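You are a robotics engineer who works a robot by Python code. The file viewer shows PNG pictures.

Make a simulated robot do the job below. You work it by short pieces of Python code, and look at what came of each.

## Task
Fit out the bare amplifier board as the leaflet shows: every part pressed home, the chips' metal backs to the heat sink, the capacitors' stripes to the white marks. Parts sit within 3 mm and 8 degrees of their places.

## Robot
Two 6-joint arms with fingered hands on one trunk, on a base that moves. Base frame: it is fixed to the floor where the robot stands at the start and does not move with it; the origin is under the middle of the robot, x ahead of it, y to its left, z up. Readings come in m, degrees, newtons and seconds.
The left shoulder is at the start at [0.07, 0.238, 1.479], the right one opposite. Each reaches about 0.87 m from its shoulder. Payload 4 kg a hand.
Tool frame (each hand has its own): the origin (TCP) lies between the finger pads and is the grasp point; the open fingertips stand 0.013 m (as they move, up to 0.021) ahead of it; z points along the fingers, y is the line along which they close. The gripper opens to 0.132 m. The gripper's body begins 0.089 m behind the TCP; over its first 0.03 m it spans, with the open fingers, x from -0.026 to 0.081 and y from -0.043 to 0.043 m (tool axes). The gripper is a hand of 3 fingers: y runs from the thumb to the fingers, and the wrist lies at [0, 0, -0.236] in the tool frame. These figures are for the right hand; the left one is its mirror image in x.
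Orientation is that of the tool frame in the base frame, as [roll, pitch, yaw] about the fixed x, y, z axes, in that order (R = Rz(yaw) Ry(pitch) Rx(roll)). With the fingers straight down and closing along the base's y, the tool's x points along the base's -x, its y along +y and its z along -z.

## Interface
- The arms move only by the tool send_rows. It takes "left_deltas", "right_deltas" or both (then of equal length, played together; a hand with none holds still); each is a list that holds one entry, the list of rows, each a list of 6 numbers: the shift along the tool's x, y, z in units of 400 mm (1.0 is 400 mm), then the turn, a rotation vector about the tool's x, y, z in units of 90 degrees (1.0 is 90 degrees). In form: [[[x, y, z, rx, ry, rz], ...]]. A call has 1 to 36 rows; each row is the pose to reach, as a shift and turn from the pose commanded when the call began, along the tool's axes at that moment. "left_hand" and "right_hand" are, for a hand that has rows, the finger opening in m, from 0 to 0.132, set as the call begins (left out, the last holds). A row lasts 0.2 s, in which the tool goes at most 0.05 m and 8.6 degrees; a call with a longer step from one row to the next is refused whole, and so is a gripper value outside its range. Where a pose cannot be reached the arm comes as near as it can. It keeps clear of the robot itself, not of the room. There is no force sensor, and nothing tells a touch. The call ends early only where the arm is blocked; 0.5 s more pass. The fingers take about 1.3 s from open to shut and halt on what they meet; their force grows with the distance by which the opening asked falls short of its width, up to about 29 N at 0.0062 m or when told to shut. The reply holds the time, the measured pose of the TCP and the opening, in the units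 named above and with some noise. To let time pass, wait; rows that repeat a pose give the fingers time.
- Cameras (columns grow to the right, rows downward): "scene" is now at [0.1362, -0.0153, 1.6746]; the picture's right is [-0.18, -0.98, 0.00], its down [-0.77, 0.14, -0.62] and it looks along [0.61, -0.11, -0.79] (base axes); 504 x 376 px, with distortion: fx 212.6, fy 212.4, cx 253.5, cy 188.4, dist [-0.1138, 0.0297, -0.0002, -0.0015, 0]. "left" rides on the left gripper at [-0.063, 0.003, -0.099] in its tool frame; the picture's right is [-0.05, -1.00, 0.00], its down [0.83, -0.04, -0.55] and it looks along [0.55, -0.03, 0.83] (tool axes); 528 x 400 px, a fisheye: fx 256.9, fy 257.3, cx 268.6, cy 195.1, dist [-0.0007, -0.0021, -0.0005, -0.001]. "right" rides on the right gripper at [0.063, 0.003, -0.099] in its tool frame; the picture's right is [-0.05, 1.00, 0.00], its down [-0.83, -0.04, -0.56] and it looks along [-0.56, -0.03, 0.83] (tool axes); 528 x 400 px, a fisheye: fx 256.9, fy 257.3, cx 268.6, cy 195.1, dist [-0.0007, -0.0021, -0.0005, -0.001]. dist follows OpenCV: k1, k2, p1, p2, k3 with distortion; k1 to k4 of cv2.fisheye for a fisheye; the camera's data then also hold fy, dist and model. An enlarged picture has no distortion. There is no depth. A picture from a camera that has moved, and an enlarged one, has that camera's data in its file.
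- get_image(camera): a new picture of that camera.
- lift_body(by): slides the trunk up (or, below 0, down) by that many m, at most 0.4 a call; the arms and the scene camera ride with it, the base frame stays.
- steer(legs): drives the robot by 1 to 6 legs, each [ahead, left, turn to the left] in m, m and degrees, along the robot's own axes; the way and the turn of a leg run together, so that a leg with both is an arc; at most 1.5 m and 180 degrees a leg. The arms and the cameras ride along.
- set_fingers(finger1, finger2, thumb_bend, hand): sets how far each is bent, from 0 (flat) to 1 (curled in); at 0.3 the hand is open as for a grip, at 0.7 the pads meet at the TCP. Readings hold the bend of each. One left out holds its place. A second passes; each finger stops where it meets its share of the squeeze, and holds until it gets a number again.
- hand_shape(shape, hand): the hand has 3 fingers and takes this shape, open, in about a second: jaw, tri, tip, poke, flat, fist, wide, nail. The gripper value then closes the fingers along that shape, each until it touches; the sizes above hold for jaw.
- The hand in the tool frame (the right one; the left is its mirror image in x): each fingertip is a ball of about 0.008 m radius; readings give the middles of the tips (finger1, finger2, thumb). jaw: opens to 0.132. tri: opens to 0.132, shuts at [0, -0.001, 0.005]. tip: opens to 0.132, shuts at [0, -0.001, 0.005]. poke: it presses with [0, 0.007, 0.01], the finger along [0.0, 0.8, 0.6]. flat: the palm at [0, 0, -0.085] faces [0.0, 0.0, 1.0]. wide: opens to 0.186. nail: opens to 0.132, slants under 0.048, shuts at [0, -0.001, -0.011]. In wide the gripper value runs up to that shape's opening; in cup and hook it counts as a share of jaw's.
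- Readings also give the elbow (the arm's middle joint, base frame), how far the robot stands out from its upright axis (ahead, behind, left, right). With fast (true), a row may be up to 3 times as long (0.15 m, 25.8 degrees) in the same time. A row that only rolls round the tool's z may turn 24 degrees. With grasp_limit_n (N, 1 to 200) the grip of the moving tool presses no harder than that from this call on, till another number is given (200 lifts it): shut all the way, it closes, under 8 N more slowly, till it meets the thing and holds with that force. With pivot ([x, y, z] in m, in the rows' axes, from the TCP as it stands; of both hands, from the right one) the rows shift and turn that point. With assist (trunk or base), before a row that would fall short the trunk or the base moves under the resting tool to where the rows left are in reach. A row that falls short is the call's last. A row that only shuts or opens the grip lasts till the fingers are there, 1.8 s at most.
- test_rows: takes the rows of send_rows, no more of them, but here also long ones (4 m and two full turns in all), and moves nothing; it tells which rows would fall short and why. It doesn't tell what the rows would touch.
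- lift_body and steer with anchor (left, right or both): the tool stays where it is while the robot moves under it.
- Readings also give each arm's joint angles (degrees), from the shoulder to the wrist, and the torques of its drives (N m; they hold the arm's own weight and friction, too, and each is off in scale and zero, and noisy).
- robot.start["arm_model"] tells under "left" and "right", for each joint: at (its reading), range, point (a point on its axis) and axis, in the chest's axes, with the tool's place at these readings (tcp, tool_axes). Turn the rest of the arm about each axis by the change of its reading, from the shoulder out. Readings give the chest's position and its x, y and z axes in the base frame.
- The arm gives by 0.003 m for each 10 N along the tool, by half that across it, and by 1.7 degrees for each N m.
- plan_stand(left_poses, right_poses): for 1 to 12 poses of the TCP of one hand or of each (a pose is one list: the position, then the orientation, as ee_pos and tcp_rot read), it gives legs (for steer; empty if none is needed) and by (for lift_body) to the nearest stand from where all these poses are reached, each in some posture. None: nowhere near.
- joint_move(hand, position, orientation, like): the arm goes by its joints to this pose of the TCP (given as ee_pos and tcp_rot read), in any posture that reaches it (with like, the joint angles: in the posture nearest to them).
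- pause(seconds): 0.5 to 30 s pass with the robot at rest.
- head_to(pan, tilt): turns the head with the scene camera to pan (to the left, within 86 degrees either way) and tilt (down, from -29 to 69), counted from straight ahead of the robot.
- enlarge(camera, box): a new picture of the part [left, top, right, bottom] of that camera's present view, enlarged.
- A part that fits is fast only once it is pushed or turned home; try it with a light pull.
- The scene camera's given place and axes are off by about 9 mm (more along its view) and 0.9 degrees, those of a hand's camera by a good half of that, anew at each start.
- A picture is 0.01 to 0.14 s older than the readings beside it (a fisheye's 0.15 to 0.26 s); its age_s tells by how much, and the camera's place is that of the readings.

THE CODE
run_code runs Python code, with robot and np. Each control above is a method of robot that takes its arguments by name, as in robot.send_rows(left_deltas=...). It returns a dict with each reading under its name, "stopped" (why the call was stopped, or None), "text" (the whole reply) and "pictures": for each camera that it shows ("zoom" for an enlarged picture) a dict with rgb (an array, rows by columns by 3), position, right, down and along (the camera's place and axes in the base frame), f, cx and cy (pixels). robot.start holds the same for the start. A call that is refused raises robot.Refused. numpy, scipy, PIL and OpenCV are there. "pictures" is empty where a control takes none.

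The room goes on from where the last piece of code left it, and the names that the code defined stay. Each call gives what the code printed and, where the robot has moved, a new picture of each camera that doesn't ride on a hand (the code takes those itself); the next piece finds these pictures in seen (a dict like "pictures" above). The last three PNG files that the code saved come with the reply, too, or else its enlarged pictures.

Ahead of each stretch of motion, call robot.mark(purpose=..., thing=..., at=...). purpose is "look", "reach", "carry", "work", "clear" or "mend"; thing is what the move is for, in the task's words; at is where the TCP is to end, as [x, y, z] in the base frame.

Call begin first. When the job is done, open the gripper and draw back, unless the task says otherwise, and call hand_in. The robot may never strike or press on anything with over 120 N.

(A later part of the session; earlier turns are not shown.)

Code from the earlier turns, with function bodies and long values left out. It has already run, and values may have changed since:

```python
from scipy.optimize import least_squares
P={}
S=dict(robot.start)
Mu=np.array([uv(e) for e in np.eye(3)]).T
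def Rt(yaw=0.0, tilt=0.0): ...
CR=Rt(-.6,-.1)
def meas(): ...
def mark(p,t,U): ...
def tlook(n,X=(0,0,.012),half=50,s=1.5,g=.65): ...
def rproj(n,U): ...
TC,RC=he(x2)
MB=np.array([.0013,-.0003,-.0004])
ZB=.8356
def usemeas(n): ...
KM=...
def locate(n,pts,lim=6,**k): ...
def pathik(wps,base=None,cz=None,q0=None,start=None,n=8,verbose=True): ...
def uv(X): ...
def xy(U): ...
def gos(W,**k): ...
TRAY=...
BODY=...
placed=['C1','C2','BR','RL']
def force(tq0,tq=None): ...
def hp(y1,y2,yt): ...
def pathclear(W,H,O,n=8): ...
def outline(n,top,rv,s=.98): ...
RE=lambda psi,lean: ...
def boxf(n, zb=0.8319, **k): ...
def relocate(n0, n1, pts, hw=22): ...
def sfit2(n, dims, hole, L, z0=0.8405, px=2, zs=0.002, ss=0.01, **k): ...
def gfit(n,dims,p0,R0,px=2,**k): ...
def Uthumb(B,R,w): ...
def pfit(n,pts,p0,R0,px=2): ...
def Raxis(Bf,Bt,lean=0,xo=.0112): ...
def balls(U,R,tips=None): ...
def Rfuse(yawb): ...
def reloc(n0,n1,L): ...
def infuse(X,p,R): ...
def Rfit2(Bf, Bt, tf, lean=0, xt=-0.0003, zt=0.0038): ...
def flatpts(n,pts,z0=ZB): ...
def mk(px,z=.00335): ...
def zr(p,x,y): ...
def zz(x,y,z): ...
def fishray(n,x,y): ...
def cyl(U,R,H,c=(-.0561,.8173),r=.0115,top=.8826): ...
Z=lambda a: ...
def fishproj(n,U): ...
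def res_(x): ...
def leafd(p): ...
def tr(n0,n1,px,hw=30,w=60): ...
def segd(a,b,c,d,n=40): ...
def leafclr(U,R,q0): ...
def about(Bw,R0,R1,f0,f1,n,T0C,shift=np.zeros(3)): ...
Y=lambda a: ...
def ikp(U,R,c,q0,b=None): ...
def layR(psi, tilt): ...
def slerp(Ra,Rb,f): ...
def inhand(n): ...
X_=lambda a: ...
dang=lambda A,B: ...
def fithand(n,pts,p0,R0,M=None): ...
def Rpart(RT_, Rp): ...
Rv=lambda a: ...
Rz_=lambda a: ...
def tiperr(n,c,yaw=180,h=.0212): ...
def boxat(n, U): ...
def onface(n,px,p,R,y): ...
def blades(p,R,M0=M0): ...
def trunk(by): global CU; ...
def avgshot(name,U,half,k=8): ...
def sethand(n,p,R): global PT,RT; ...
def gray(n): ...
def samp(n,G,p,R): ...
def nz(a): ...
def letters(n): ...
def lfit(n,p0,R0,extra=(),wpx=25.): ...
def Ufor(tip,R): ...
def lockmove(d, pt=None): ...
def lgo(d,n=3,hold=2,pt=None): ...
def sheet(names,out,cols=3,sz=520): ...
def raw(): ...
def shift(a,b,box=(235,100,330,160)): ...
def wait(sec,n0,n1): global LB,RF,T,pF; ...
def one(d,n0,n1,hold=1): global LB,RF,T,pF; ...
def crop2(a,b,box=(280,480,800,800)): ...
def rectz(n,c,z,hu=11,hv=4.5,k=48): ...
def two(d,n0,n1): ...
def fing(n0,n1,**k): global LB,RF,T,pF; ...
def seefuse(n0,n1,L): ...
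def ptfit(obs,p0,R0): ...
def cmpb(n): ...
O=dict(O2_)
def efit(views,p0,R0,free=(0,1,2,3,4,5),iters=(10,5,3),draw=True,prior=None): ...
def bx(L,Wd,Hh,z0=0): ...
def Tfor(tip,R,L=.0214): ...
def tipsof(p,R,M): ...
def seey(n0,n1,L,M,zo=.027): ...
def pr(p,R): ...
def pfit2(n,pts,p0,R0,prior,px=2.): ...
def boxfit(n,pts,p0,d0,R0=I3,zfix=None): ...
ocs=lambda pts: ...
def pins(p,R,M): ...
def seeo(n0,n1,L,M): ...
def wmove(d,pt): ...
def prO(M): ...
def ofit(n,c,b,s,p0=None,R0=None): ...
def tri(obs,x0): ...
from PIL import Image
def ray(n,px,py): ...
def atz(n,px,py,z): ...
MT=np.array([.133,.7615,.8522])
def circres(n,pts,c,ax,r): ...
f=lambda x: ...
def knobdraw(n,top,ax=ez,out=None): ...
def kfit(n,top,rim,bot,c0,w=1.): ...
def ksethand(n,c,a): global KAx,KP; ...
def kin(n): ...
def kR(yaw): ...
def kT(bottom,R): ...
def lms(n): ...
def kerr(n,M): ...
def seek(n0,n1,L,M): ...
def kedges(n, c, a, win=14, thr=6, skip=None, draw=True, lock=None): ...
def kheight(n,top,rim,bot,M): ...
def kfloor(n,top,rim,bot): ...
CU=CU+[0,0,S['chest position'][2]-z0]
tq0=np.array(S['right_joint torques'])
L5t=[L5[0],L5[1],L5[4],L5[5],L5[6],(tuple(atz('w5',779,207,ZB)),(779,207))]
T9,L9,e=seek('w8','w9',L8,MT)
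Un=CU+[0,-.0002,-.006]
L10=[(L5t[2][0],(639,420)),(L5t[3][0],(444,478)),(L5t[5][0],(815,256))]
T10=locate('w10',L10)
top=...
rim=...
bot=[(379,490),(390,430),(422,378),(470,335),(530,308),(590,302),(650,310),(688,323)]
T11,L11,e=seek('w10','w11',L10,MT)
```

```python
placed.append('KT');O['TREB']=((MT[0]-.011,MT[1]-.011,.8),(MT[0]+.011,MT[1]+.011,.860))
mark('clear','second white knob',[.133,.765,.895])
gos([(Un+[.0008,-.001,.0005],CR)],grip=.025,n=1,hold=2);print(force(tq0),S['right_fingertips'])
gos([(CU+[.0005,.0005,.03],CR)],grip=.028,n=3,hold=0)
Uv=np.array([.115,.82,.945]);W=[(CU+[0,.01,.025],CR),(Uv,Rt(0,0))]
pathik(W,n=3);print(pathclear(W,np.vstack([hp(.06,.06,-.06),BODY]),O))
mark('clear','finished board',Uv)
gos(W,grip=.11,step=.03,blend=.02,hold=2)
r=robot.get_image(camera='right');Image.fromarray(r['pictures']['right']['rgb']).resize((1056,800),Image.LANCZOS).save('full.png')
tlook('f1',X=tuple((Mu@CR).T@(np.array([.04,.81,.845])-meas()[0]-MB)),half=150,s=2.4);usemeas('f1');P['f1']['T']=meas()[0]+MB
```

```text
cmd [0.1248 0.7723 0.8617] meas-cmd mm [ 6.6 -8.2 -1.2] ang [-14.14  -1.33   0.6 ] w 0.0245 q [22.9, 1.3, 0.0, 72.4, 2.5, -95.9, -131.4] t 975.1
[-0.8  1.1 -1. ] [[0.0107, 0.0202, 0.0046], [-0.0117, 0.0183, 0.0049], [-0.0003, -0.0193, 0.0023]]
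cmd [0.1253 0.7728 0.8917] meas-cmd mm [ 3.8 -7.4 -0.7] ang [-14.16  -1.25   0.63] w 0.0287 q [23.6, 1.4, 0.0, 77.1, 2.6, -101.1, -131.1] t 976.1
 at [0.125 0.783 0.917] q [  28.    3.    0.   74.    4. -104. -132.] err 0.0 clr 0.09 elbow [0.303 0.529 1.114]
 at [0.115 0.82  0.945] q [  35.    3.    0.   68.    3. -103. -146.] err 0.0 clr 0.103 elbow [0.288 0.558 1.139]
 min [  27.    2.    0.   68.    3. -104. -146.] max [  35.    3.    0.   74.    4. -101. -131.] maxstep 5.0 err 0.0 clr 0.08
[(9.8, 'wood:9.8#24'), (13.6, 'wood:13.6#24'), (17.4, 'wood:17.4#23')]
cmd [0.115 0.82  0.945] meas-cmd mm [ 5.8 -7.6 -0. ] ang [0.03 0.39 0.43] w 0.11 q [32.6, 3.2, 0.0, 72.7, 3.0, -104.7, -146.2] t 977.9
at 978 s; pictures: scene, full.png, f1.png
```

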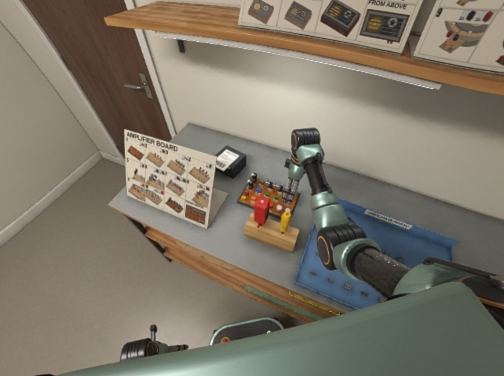

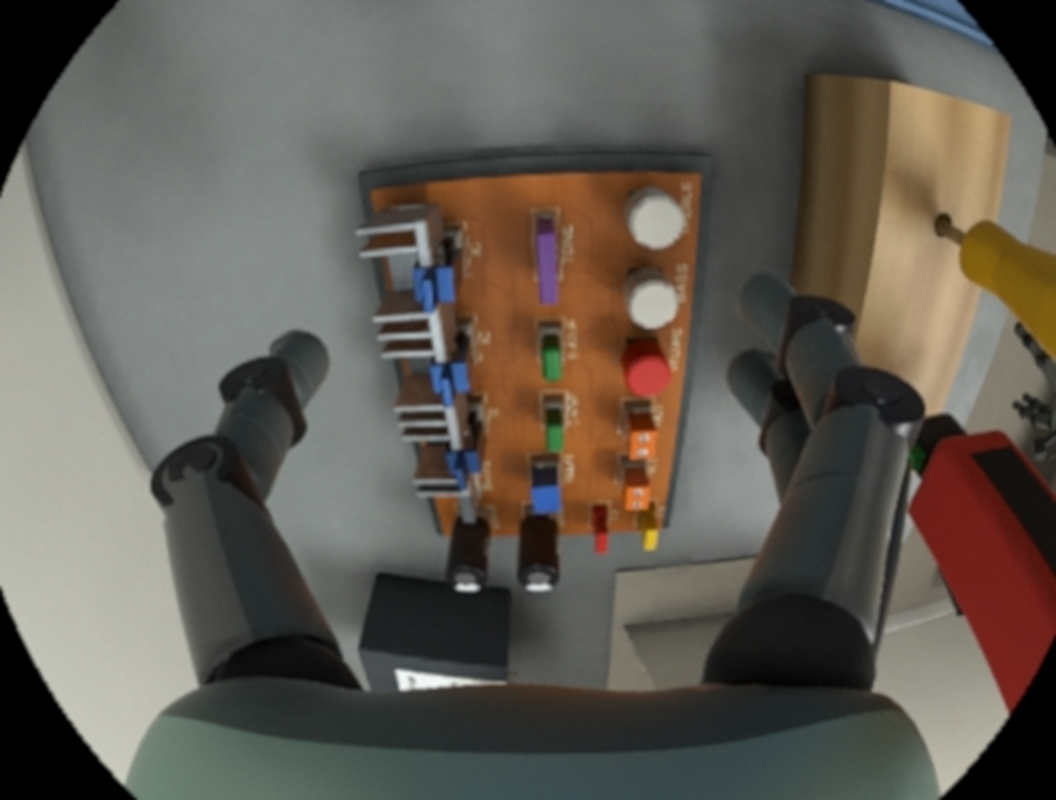

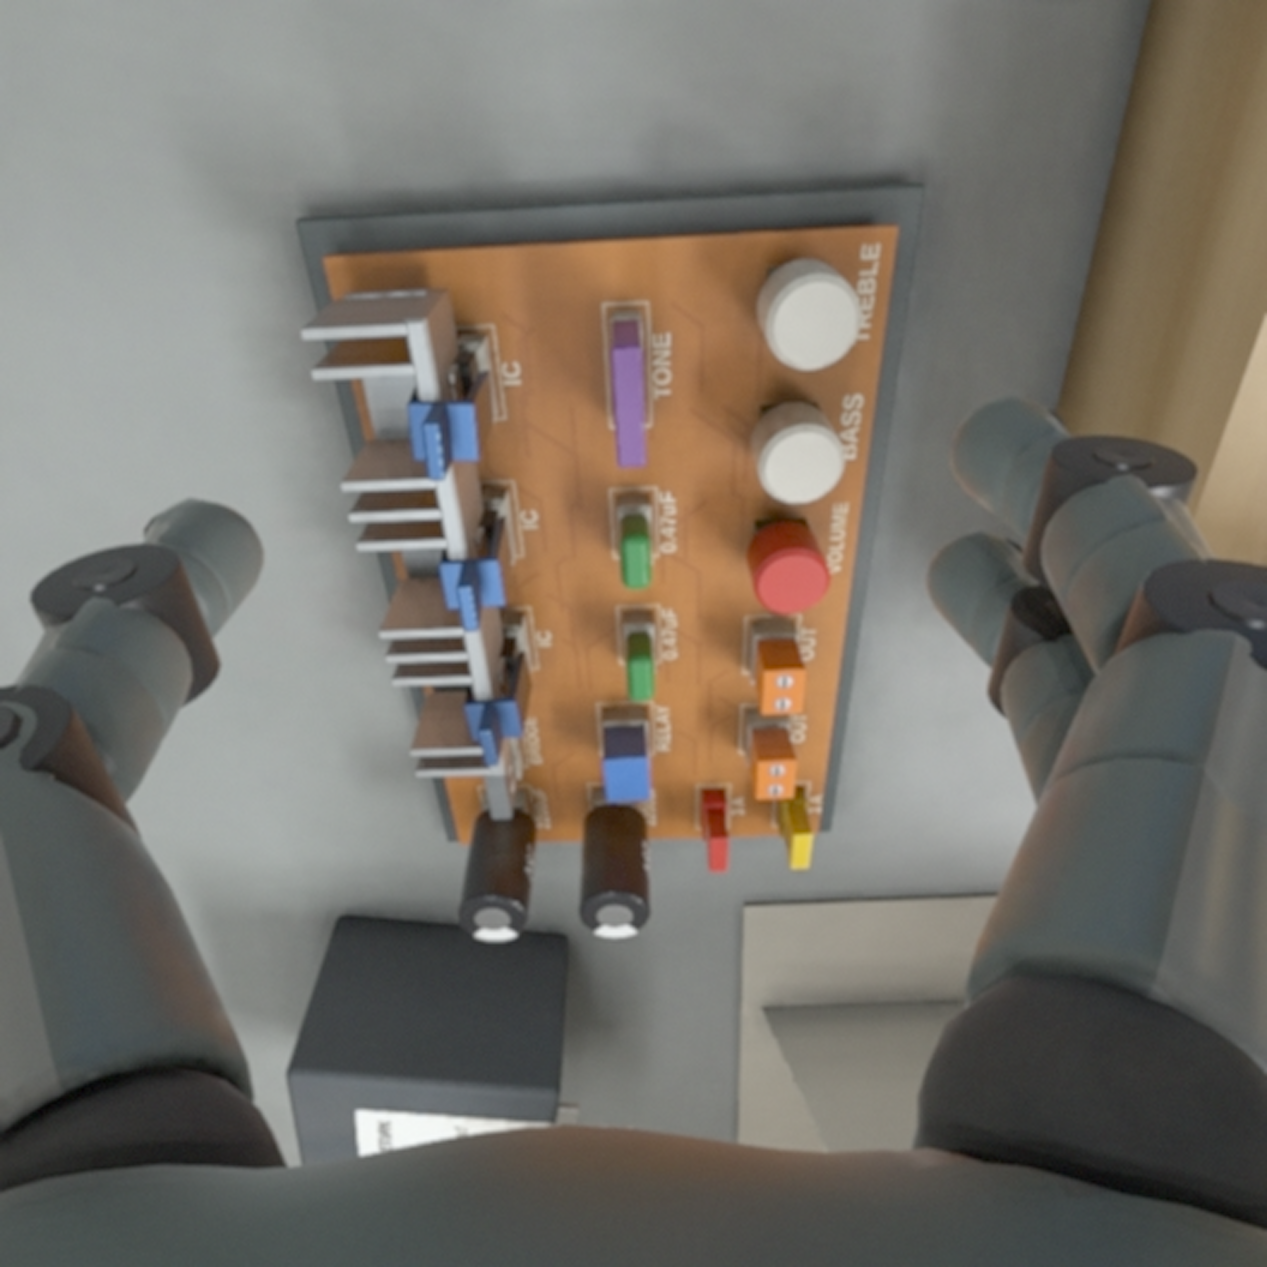

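```python
T0=meas()[0]+MB
def at(n,U,half,s=2):
    tlook(n,X=tuple((Mu@CR).T@(np.array(U)-T0)),half=half,s=s);usemeas(n);P[n]['T']=T0.copy()
at('f2',[-.035,.81,.85],48)
at('f3',[.065,.848,.86],48)
at('f4',[.05,.782,.85],48)
```

```text
at 978 s; pictures: f2.png, f3.png, f4.png
```

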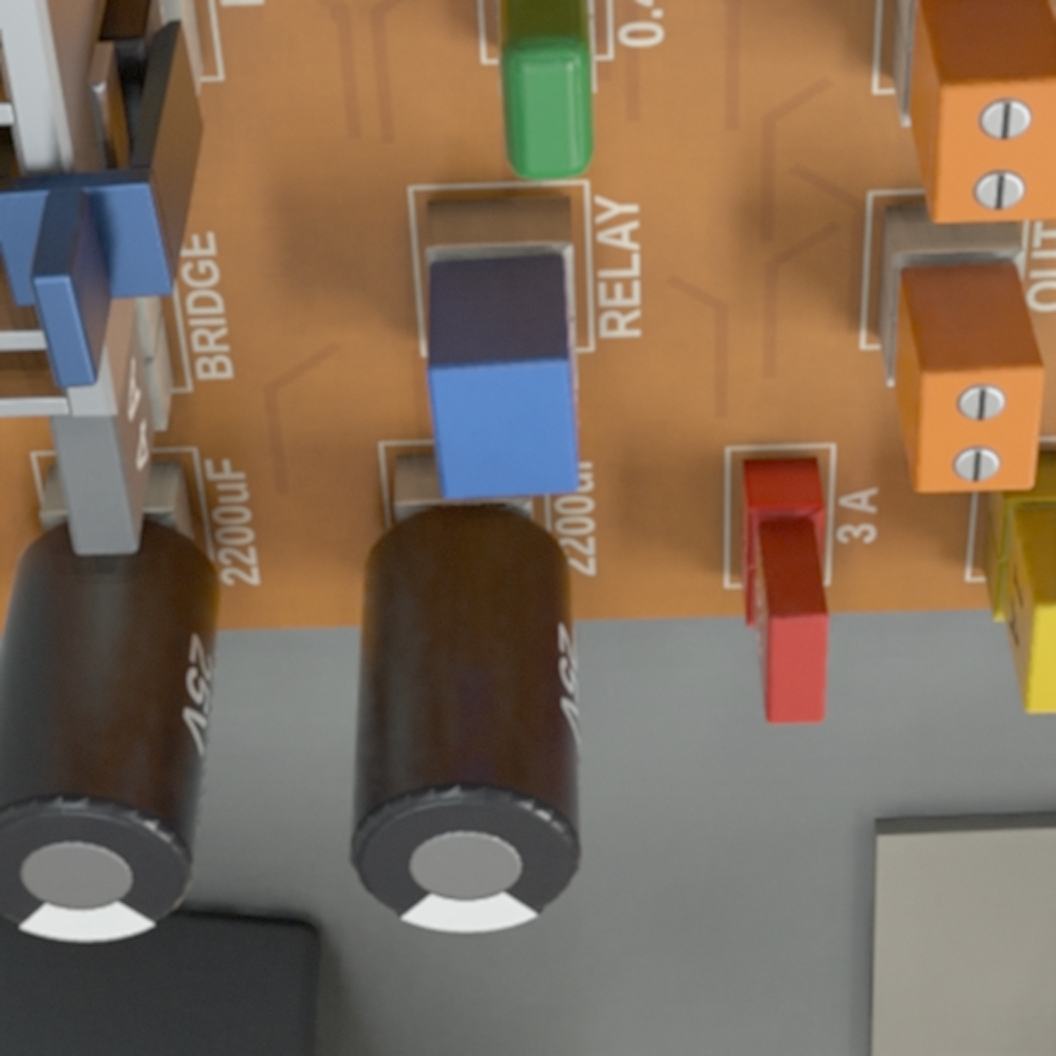

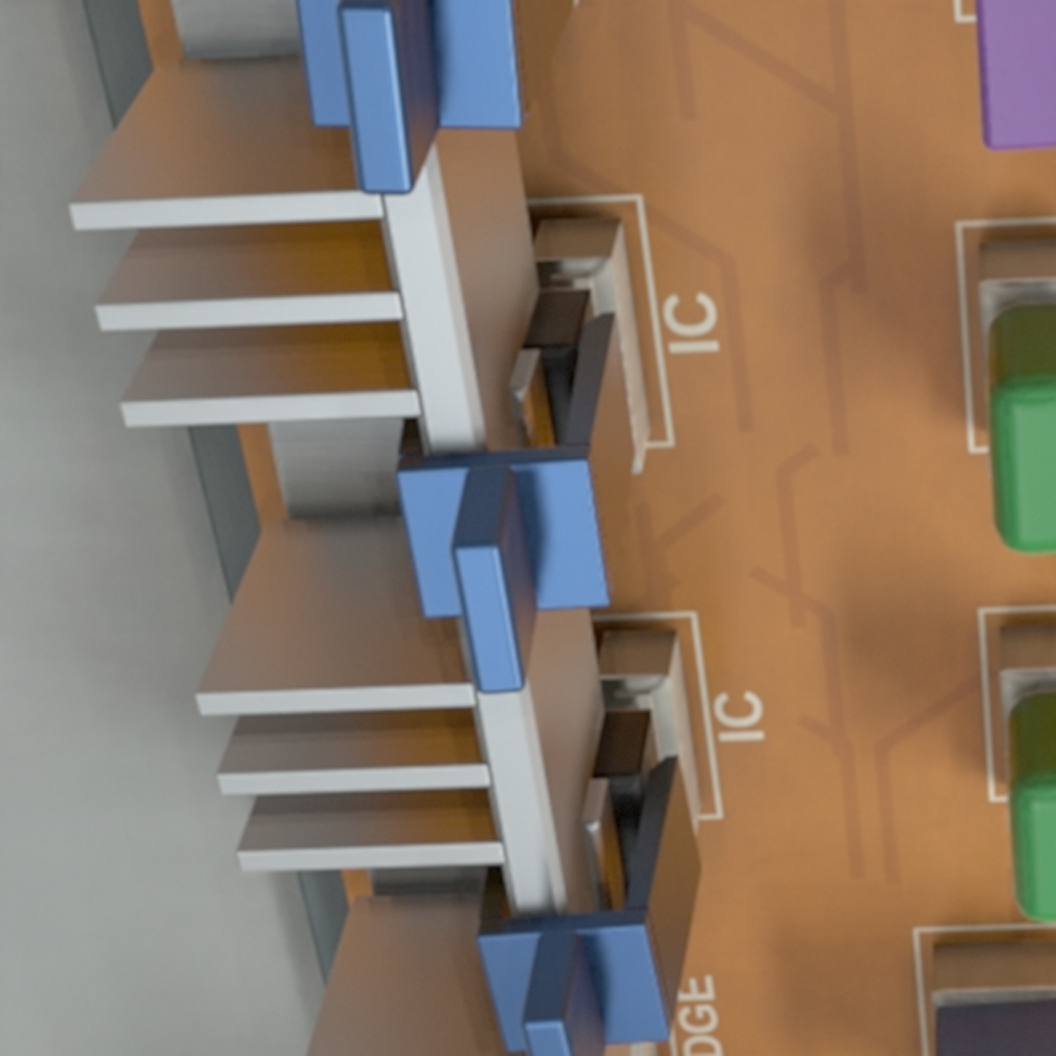

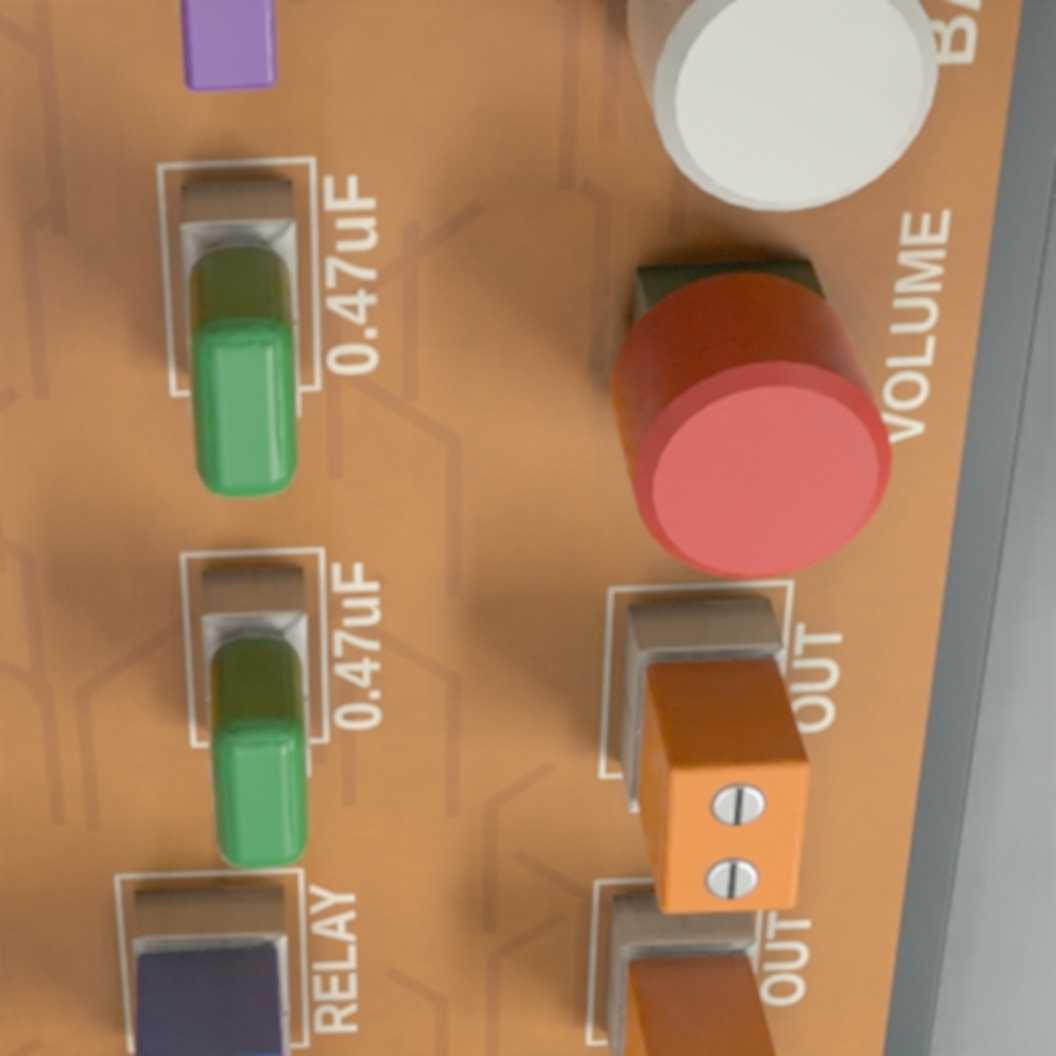

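```python
at('f5',[-.045,.762,.848],26)
at('f6',[.118,.785,.85],50)
at('f7',[.12,.845,.855],42)
```

```text
at 978 s; pictures: f5.png, f6.png, f7.png
```

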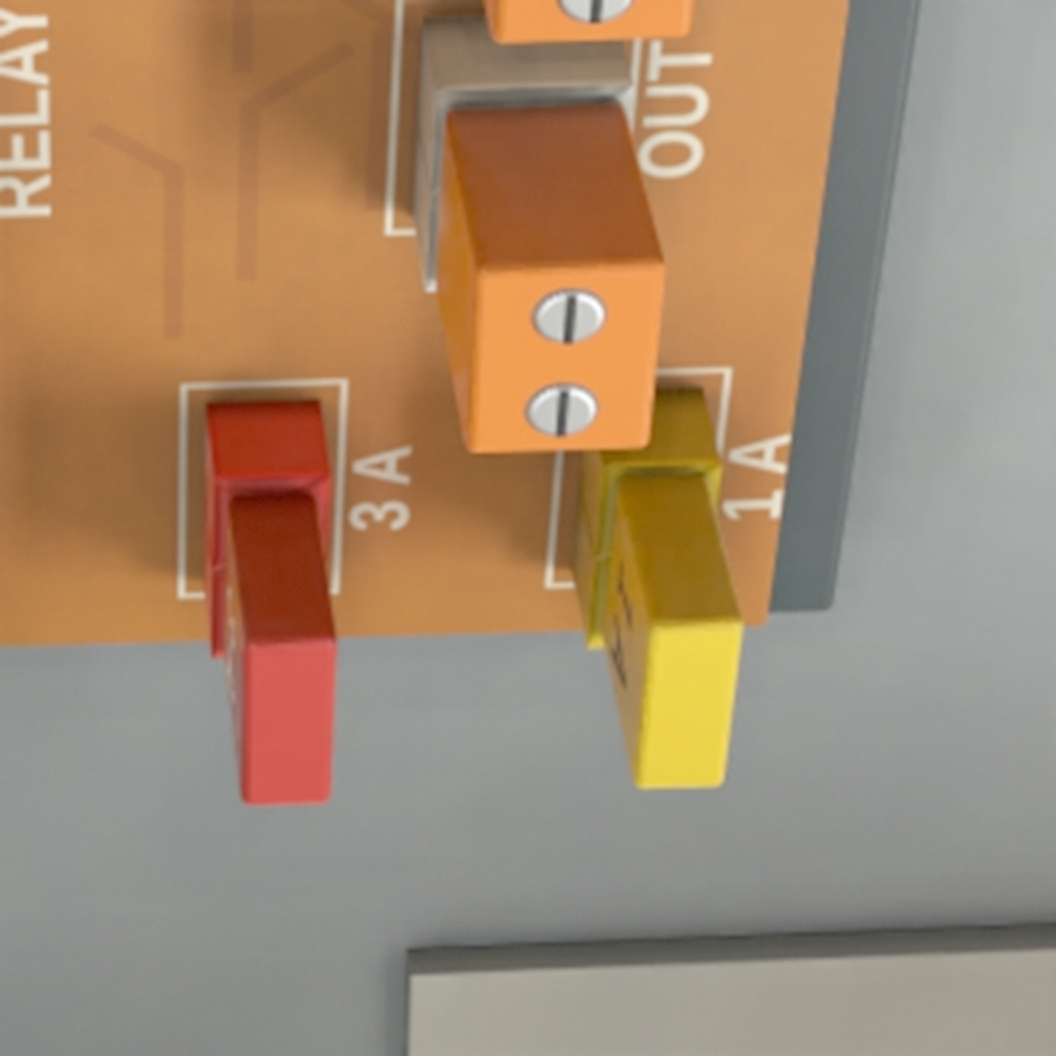

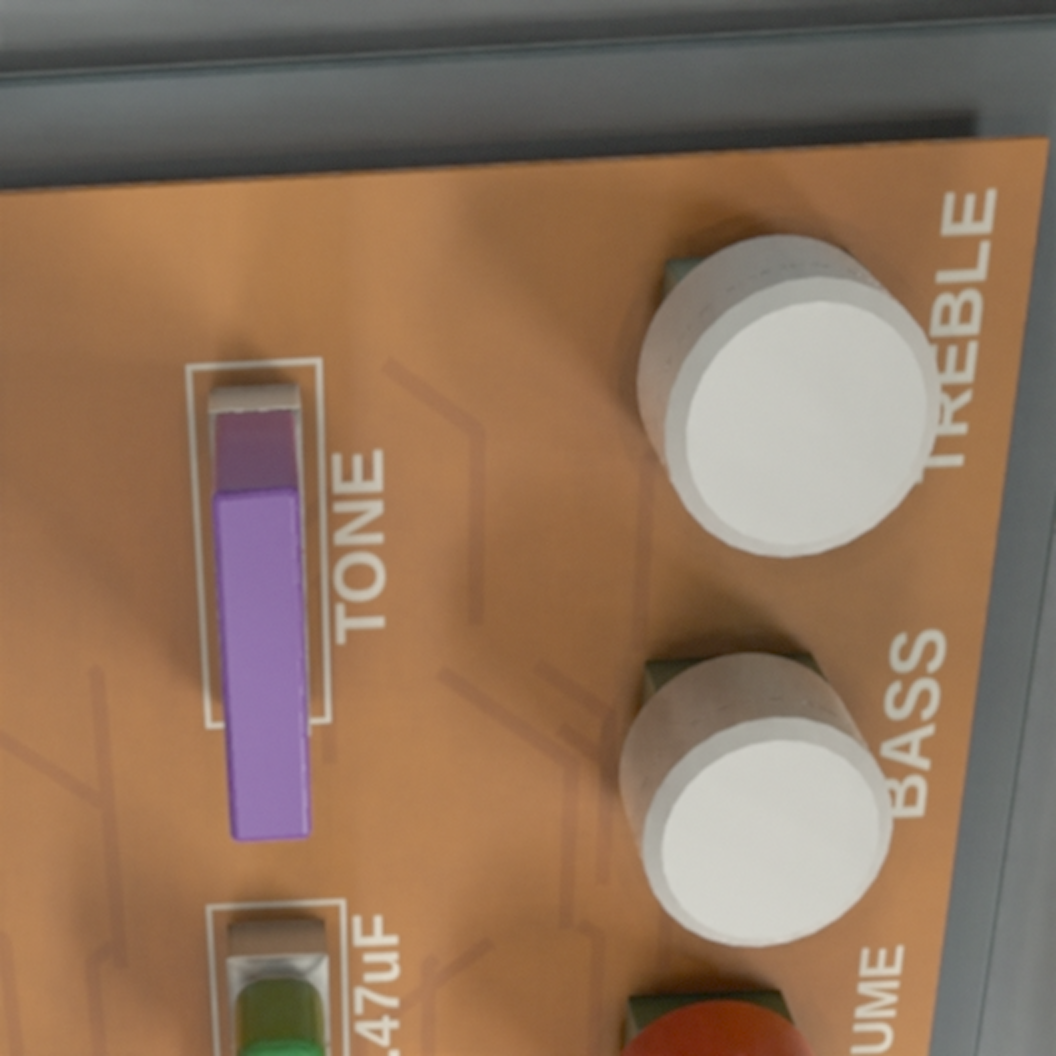

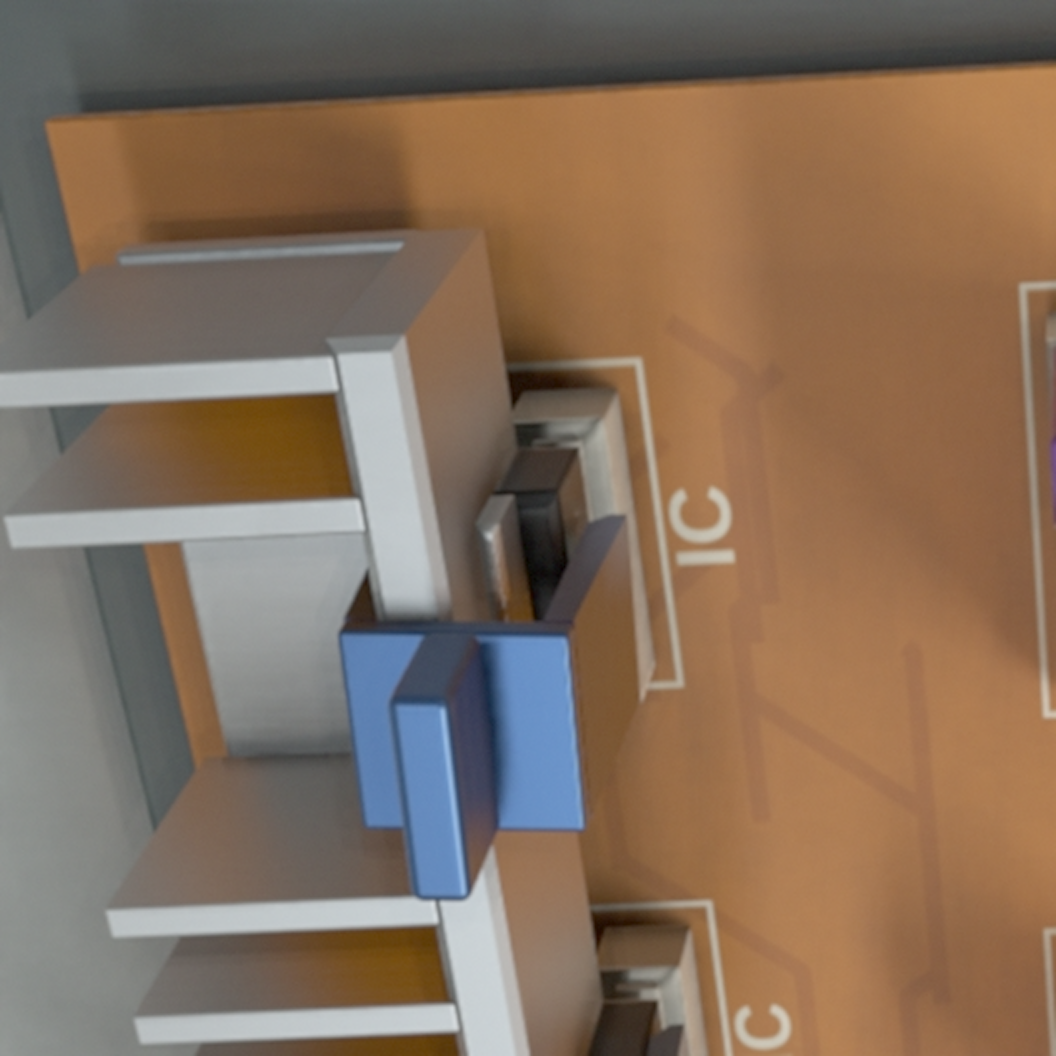

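```python
Ue=np.array([.36,.76,.99]);W=[(np.array([.22,.815,.97]),CR),(Ue,Rt(-10,0))]
pathik(W,n=4);print(pathclear(W,np.vstack([hp(.064,.064,-.064),BODY]),{**O,**TRAY}))
mark('clear','finished board',Ue)
gos(W,step=.035,blend=.04,hold=2)
r=robot.enlarge(camera='scene',box=[232,162,308,219]);Image.fromarray(r['pictures']['zoom']['rgb']).resize((1008,752),Image.LANCZOS).save('s1.png')
r=robot.enlarge(camera='scene',box=[180,196,218,228]);Image.fromarray(r['pictures']['zoom']['rgb']).resize((1008,752),Image.LANCZOS).save('s2.png')
r=robot.get_image(camera='right');Image.fromarray(r['pictures']['right']['rgb']).resize((1056,800),Image.LANCZOS).save('s3.png')
```

```text
at [0.22  0.815 0.97 ] q [  25.   17.    0.   86.   17. -112. -146.] err 0.0 clr 0.163 elbow [0.382 0.557 1.117]
 at [0.36 0.76 0.99] q [  -1.   52.    0.  109.   54. -101. -120.] err 0.0 clr 0.258 elbow [0.586 0.541 1.186]
 min [  -1.    6.    0.   73.    6. -113. -147.] max [  32.   52.    0.  109.   54. -101. -120.] maxstep 12.0 err 0.0 clr 0.112
[(54.0, 'yel:54.0#27'), (54.6, 'yel:54.6#27'), (55.2, 'yel:55.2#48')]
cmd [0.36 0.76 0.99] meas-cmd mm [ 6.3 -8.  -3.5] ang [-9.75  0.35  0.29] w 0.11 q [-4.6, 55.1, 0.0, 111.8, 55.5, -97.5, -117.5] t 981.1
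at 981 s; pictures: scene, s1.png, s2.png, s3.png
```

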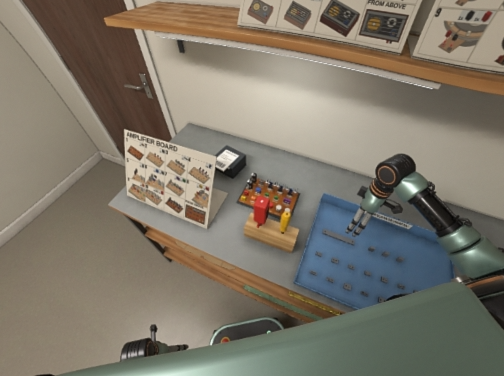

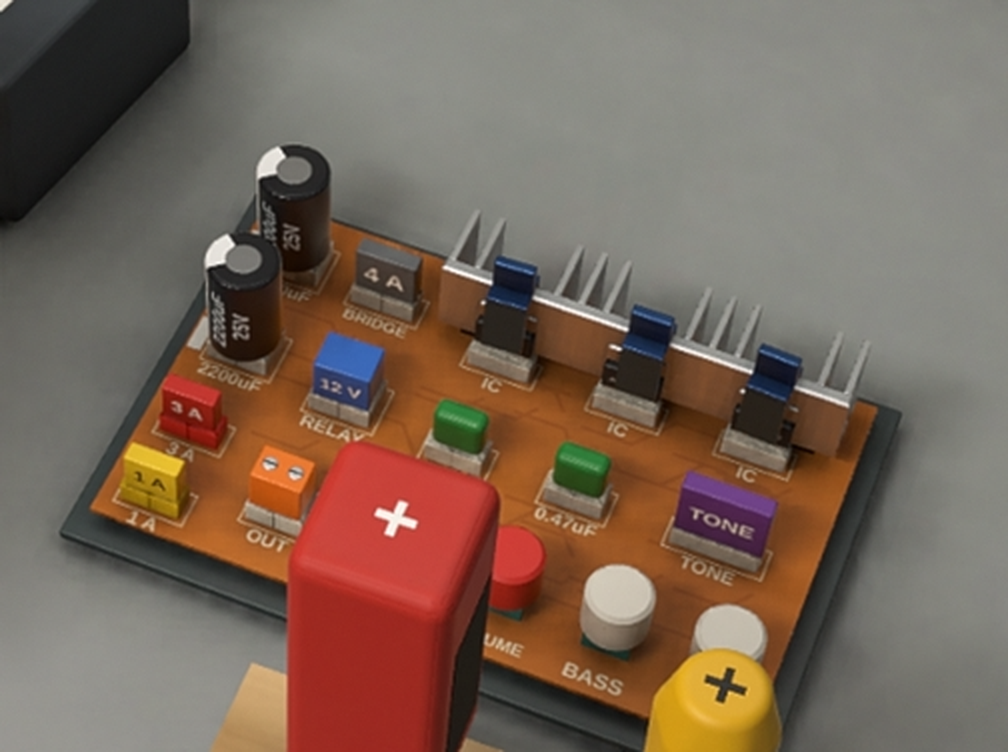

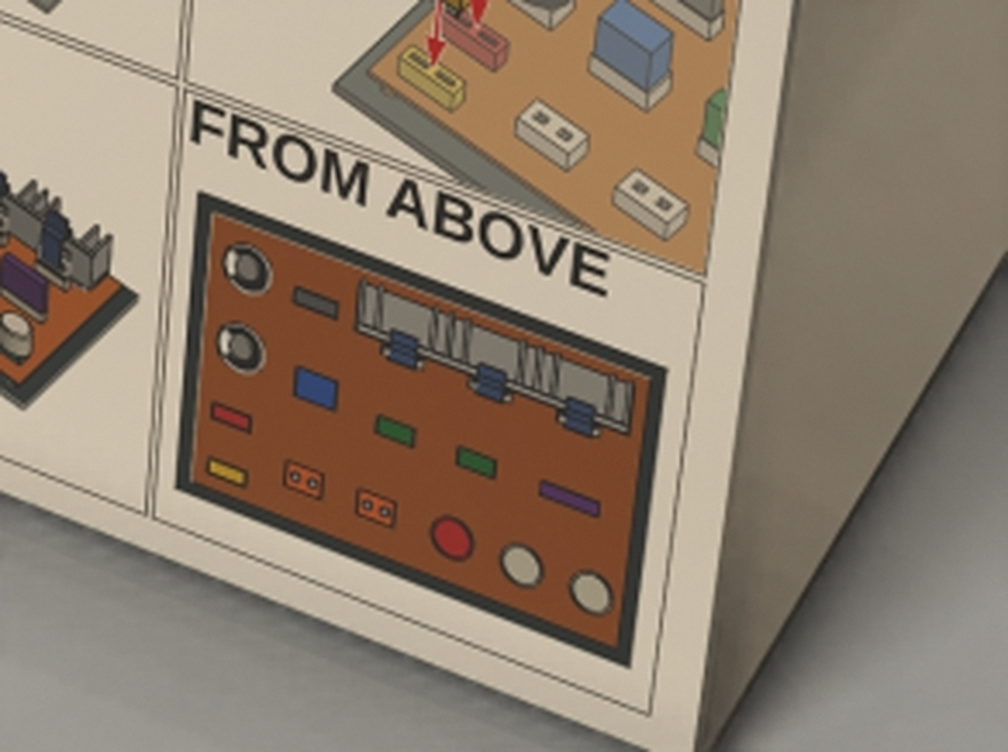

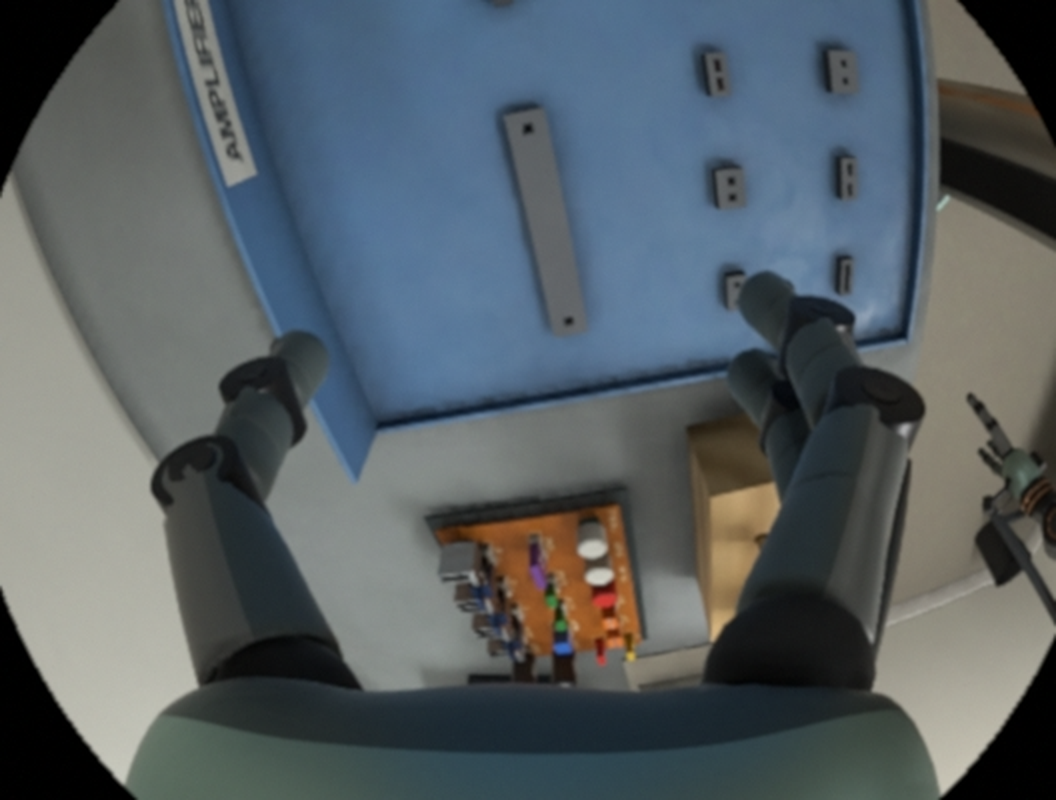

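```python
T0=meas()[0]+MB
at('g1',[.125,.81,.85],44)
r=robot.enlarge(camera='scene',box=[236,170,276,200+8]);Image.fromarray(r['pictures']['zoom']['rgb']).resize((1008,752),Image.LANCZOS).save('s4.png')
r=robot.enlarge(camera='scene',box=[262,178,302,208]);Image.fromarray(r['pictures']['zoom']['rgb']).resize((1008,752),Image.LANCZOS).save('s5.png')
```

```text
at 981 s; pictures: g1.png, s4.png, s5.png
```

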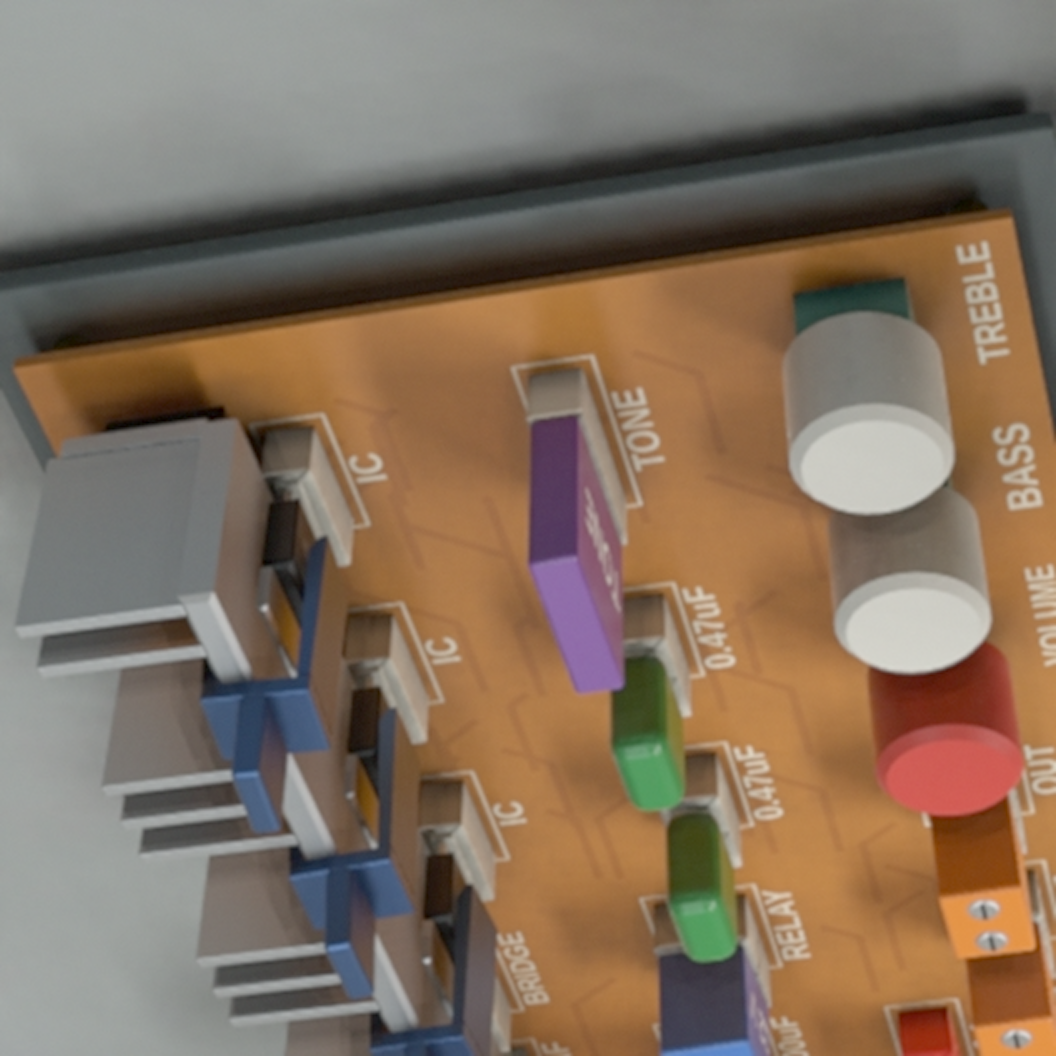

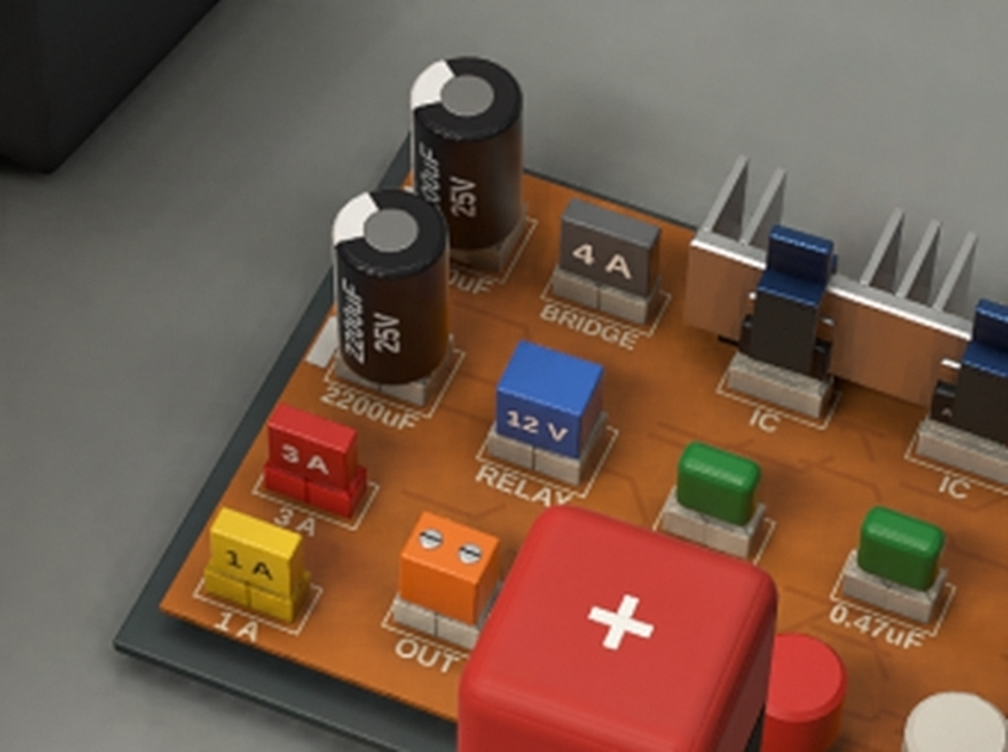

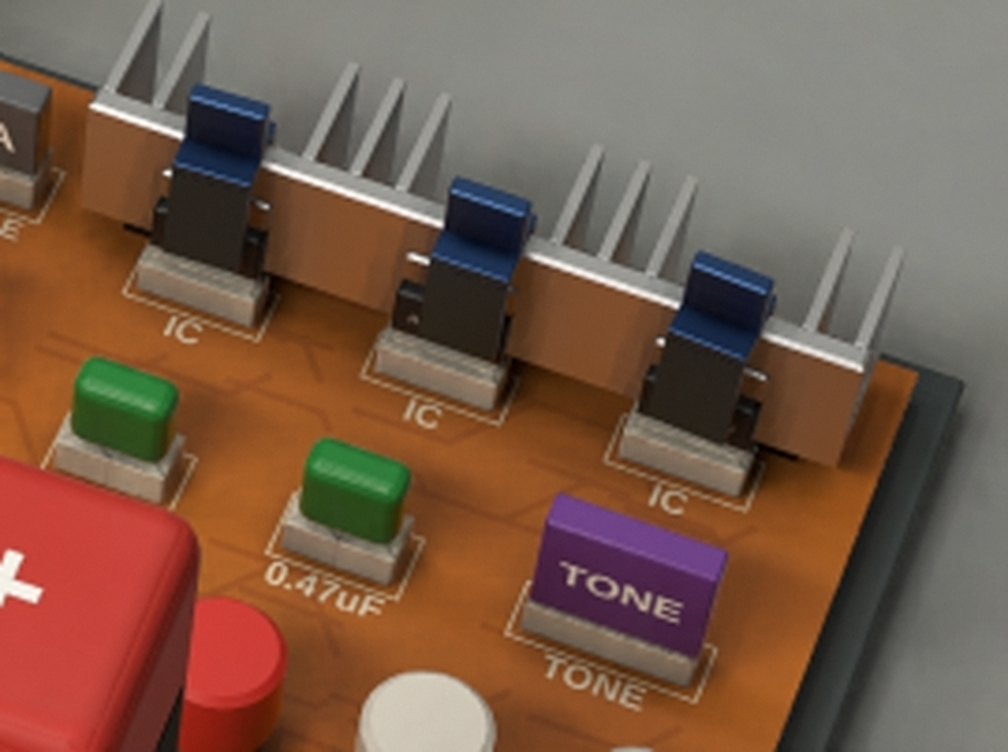

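```python
L3=[((.0801,.8122,ZB),(958,224)),((.0567,.8122,ZB),(971,451)),((.0381,.8122,ZB),(981,609)),((.0147,.8122,ZB),(991,799))]
M=np.array([a for a,b in L3]);I=np.array([b for a,b in L3],float);T0f=P['f3']['T'].copy()
s=least_squares(lambda x:np.r_[((rproj('f3',M-x)-I)/1.5).ravel(),(x-T0f)/[.002,.002,.0007]],T0f,x_scale=.001);print(s.x-T0f,(rproj('f3',M-s.x)-I).round(1).tolist())
for n in ('f2','f3','f4','f5','f6','f7'): P[n]['T']=s.x.copy();P[n]['CR']=P['f3']['CR']
pr=lambda n,L,z:[atz(n,*i,z)[:2].round(4).tolist() for i in L]
print('IC2 outline',pr('f3',[(641,197),(673,445)],ZB),'IC1',pr('f3',[(694,613),(720,818)],ZB),'IC3',pr('f7',[(640,360),(682,686)],ZB))
print('fins f3',pr('f3',[(383,195),(386,217),(399,293),(402,318),(417,392),(420,415),(472,684),(475,706),(488,765),(490,785),(501,843),(503,862)],.875))
print('fins f7',pr('f7',[(333,357),(337,392),(360,498),(364,530),(436,900),(439,926),(456,1004),(458,1030)],.875))
for z in (.877,.879):
    print(z,'clip2',pr('f3',[(398,472),(590,459),(424,617),(609,604)],z));print('  clip1',pr('f3',[(479,935),(646,922),(507,1050),(670,1040)],z));print('  clip3',pr('f7',[(341,632),(570,635),(366,827),(585,830)],z))
```

```text
[ 0.0005 -0.0008  0.0001] [[1.1, 0.4], [0.3, -2.3], [-0.8, 2.3], [-0.7, -0.4]]
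IC2 outline [[0.0841, 0.8404], [0.0584, 0.8404]] IC1 [[0.0391, 0.8404], [0.0134, 0.8404]] IC3 [[0.1291, 0.8406], [0.1033, 0.8406]]
fins f3 [[0.1035, 0.8529], [0.1017, 0.853], [0.0955, 0.8531], [0.0934, 0.8532], [0.087, 0.8531], [0.085, 0.8532], [0.0594, 0.8531], [0.0572, 0.8531], [0.051, 0.853], [0.0489, 0.8531], [0.0426, 0.8531], [0.0405, 0.8532]]
fins f7 [[0.1404, 0.8532], [0.1383, 0.8534], [0.1316, 0.8532], [0.1296, 0.8533], [0.1036, 0.8531], [0.1016, 0.8532], [0.0955, 0.853], [0.0935, 0.8532]]
0.877 clip2 [[0.0811, 0.8552], [0.0816, 0.8402], [0.0676, 0.8554], [0.0682, 0.8404]]
  clip1 [[0.0341, 0.856], [0.0349, 0.8413], [0.0204, 0.8555], [0.021, 0.8407]]
  clip3 [[0.1236, 0.8555], [0.1228, 0.8407], [0.1101, 0.8564], [0.1092, 0.8416]]
0.879 clip2 [[0.0823, 0.8546], [0.0828, 0.8398], [0.0689, 0.8548], [0.0695, 0.84]]
  clip1 [[0.0358, 0.8554], [0.0366, 0.8409], [0.0223, 0.8549], [0.0229, 0.8403]]
  clip3 [[0.1243, 0.8549], [0.1235, 0.8403], [0.1109, 0.8558], [0.1101, 0.8412]]
at 981 s; pictures: none, as the robot has not moved
```

```python
import linecache,re
ks=sorted([k for k in linecache.cache if re.match(r'code\d+$',k)],key=lambda k:int(k[4:]))
print(len(ks),ks[:3],ks[-3:])
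hit=[k for k in ks if 'clip' in ''.join(linecache.cache[k][2]).replace('np.clip','')]
print(hit)
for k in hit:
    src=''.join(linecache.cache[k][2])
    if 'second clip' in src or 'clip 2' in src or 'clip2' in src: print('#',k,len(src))
```

```text
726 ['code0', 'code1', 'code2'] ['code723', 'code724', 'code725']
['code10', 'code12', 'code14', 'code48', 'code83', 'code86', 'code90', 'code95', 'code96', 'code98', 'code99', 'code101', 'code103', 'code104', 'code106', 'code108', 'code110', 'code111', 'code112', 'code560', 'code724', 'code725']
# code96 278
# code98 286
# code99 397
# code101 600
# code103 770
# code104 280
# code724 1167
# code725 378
at 981 s; pictures: none, as the robot has not moved
```

```python
print(len(P),P['g12'].keys())
rows=[]
for n,p in P.items():
    if not isinstance(p,dict) or 'S' not in p or 'CR' not in p or 'f' not in p: continue
    try:
        T_=p['T'] if 'T' in p else uv(np.array(p['S']['right_ee_pos']))+MB
        if T_[0]>.3: continue
        R=Mu@p['CR'];X=((np.array([.0715,.848,.876])-T_)-R@TC)@(R@RC)
        if X[2]<=0: continue
        x=rproj(n,np.array([.0715,.848,.876])-T_)[0]/p['s']
        h,w=p['rgb'].shape[:2]
        if 10<x[0]<w-10 and 10<x[1]<h-10: rows.append((p['S']['clock'],n,x.round(0).tolist(),T_.round(3).tolist()))
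    except Exception as ex: pass
for r in sorted(rows): print(r)
```

```text
476 dict_keys(['position', 'right', 'down', 'along', 'f', 'cx', 'cy', 'age_s', 'rgb', 'cam', 's', 'r', 'S', 'CU', 'CR', 'big', 'CR0', 'T'])
(24.9, 'b1a', [324.0, 383.0], [0.129, 0.831, 0.923])
(24.9, 'h5a', [324.0, 383.0], [0.129, 0.831, 0.923])
(26.8, 'b2a', [239.0, 255.0], [0.025, 0.849, 0.893])
(26.8, 'h6a', [239.0, 255.0], [0.025, 0.849, 0.893])
(65.5, 'd6', [237.0, 459.0], [0.07, 0.846, 0.859])
(66.8, 'd7', [227.0, 407.0], [0.07, 0.845, 0.867])
(68.8, 'd8', [221.0, 417.0], [0.07, 0.846, 0.882])
(73.8, 'd9', [206.0, 406.0], [0.071, 0.837, 0.888])
(183.3, 'g9', [276.0, 206.0], [0.07, 0.851, 0.904])
(184.8, 'g10', [286.0, 249.0], [0.071, 0.852, 0.892])
(186.5, 'g11', [289.0, 294.0], [0.068, 0.851, 0.876])
(194.5, 'g12', [220.0, 305.0], [0.074, 0.844, 0.909])
(492.8, 'm0', [192.0, 208.0], [0.064, 0.808, 0.878])
(554.3, 'c2', [108.0, 514.0], [0.08, 0.797, 0.905])
(775.2, 'w4', [13.0, 213.0], [-0.06, 0.771, 0.854])
(911.4, 'b20', [54.0, 438.0], [0.026, 0.764, 0.906])
(977.9, 'f1', [199.0, 247.0], [0.122, 0.812, 0.945])
(977.9, 'f3', [255.0, 283.0], [0.123, 0.811, 0.945])
at 981 s; pictures: none, as the robot has not moved
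```

```python
from PIL import ImageDraw
def clipview(n,uc=.0709,zs=.8766):
    p=P[n];T_=p['T'] if 'T' in p else uv(np.array(p['S']['right_ee_pos']))+MB
    im=Image.fromarray((255*(p['rgb']/255.)**.65).astype('uint8'));k=1056/im.size[0];im=im.resize((1056,int(im.size[1]*k)),Image.LANCZOS);D=ImageDraw.Draw(im)
    f=lambda X:[tuple(((x+.5)/p['s'])*k) for x in rproj(n,np.array(X)-T_)]
    q=f([(uc-.0068,.8412,zs),(uc+.0068,.8412,zs),(uc+.0068,.856,zs),(uc-.0068,.856,zs)]);D.line(q+q[:1],fill=(0,255,0),width=1)
    for x,y in f([(uc+.0129,.8404,ZB),(uc-.0128,.8404,ZB)]+[(u,.8531,.875) for u in (.087,.085,.0594,.0572)]): D.ellipse([x-3,y-3,x+3,y+3],outline=(255,0,0))
    im.save('v_'+n+'.png')
for n in ('g12','m0','c2'): clipview(n)
print(KM)
```

```text
{'nb': (0.0069, 0.0075, 0), 'nf': (0.0069, -0.0075, 0), 'ff': (-0.0069, -0.0075, 0), 'fb': (-0.0069, 0.0075, 0), 'tnb': (0.0069, 0.0018, 0.012), 'tnf': (0.0069, -0.0018, 0.012), 'tf': (-0.0069, 0, 0.012), 'bl': (0.0069, 0.0075, -0.0146), 'fl': (0.0069, -0.0075, -0.024)}
at 981 s; pictures: v_g12.png, v_m0.png, v_c2.png
```

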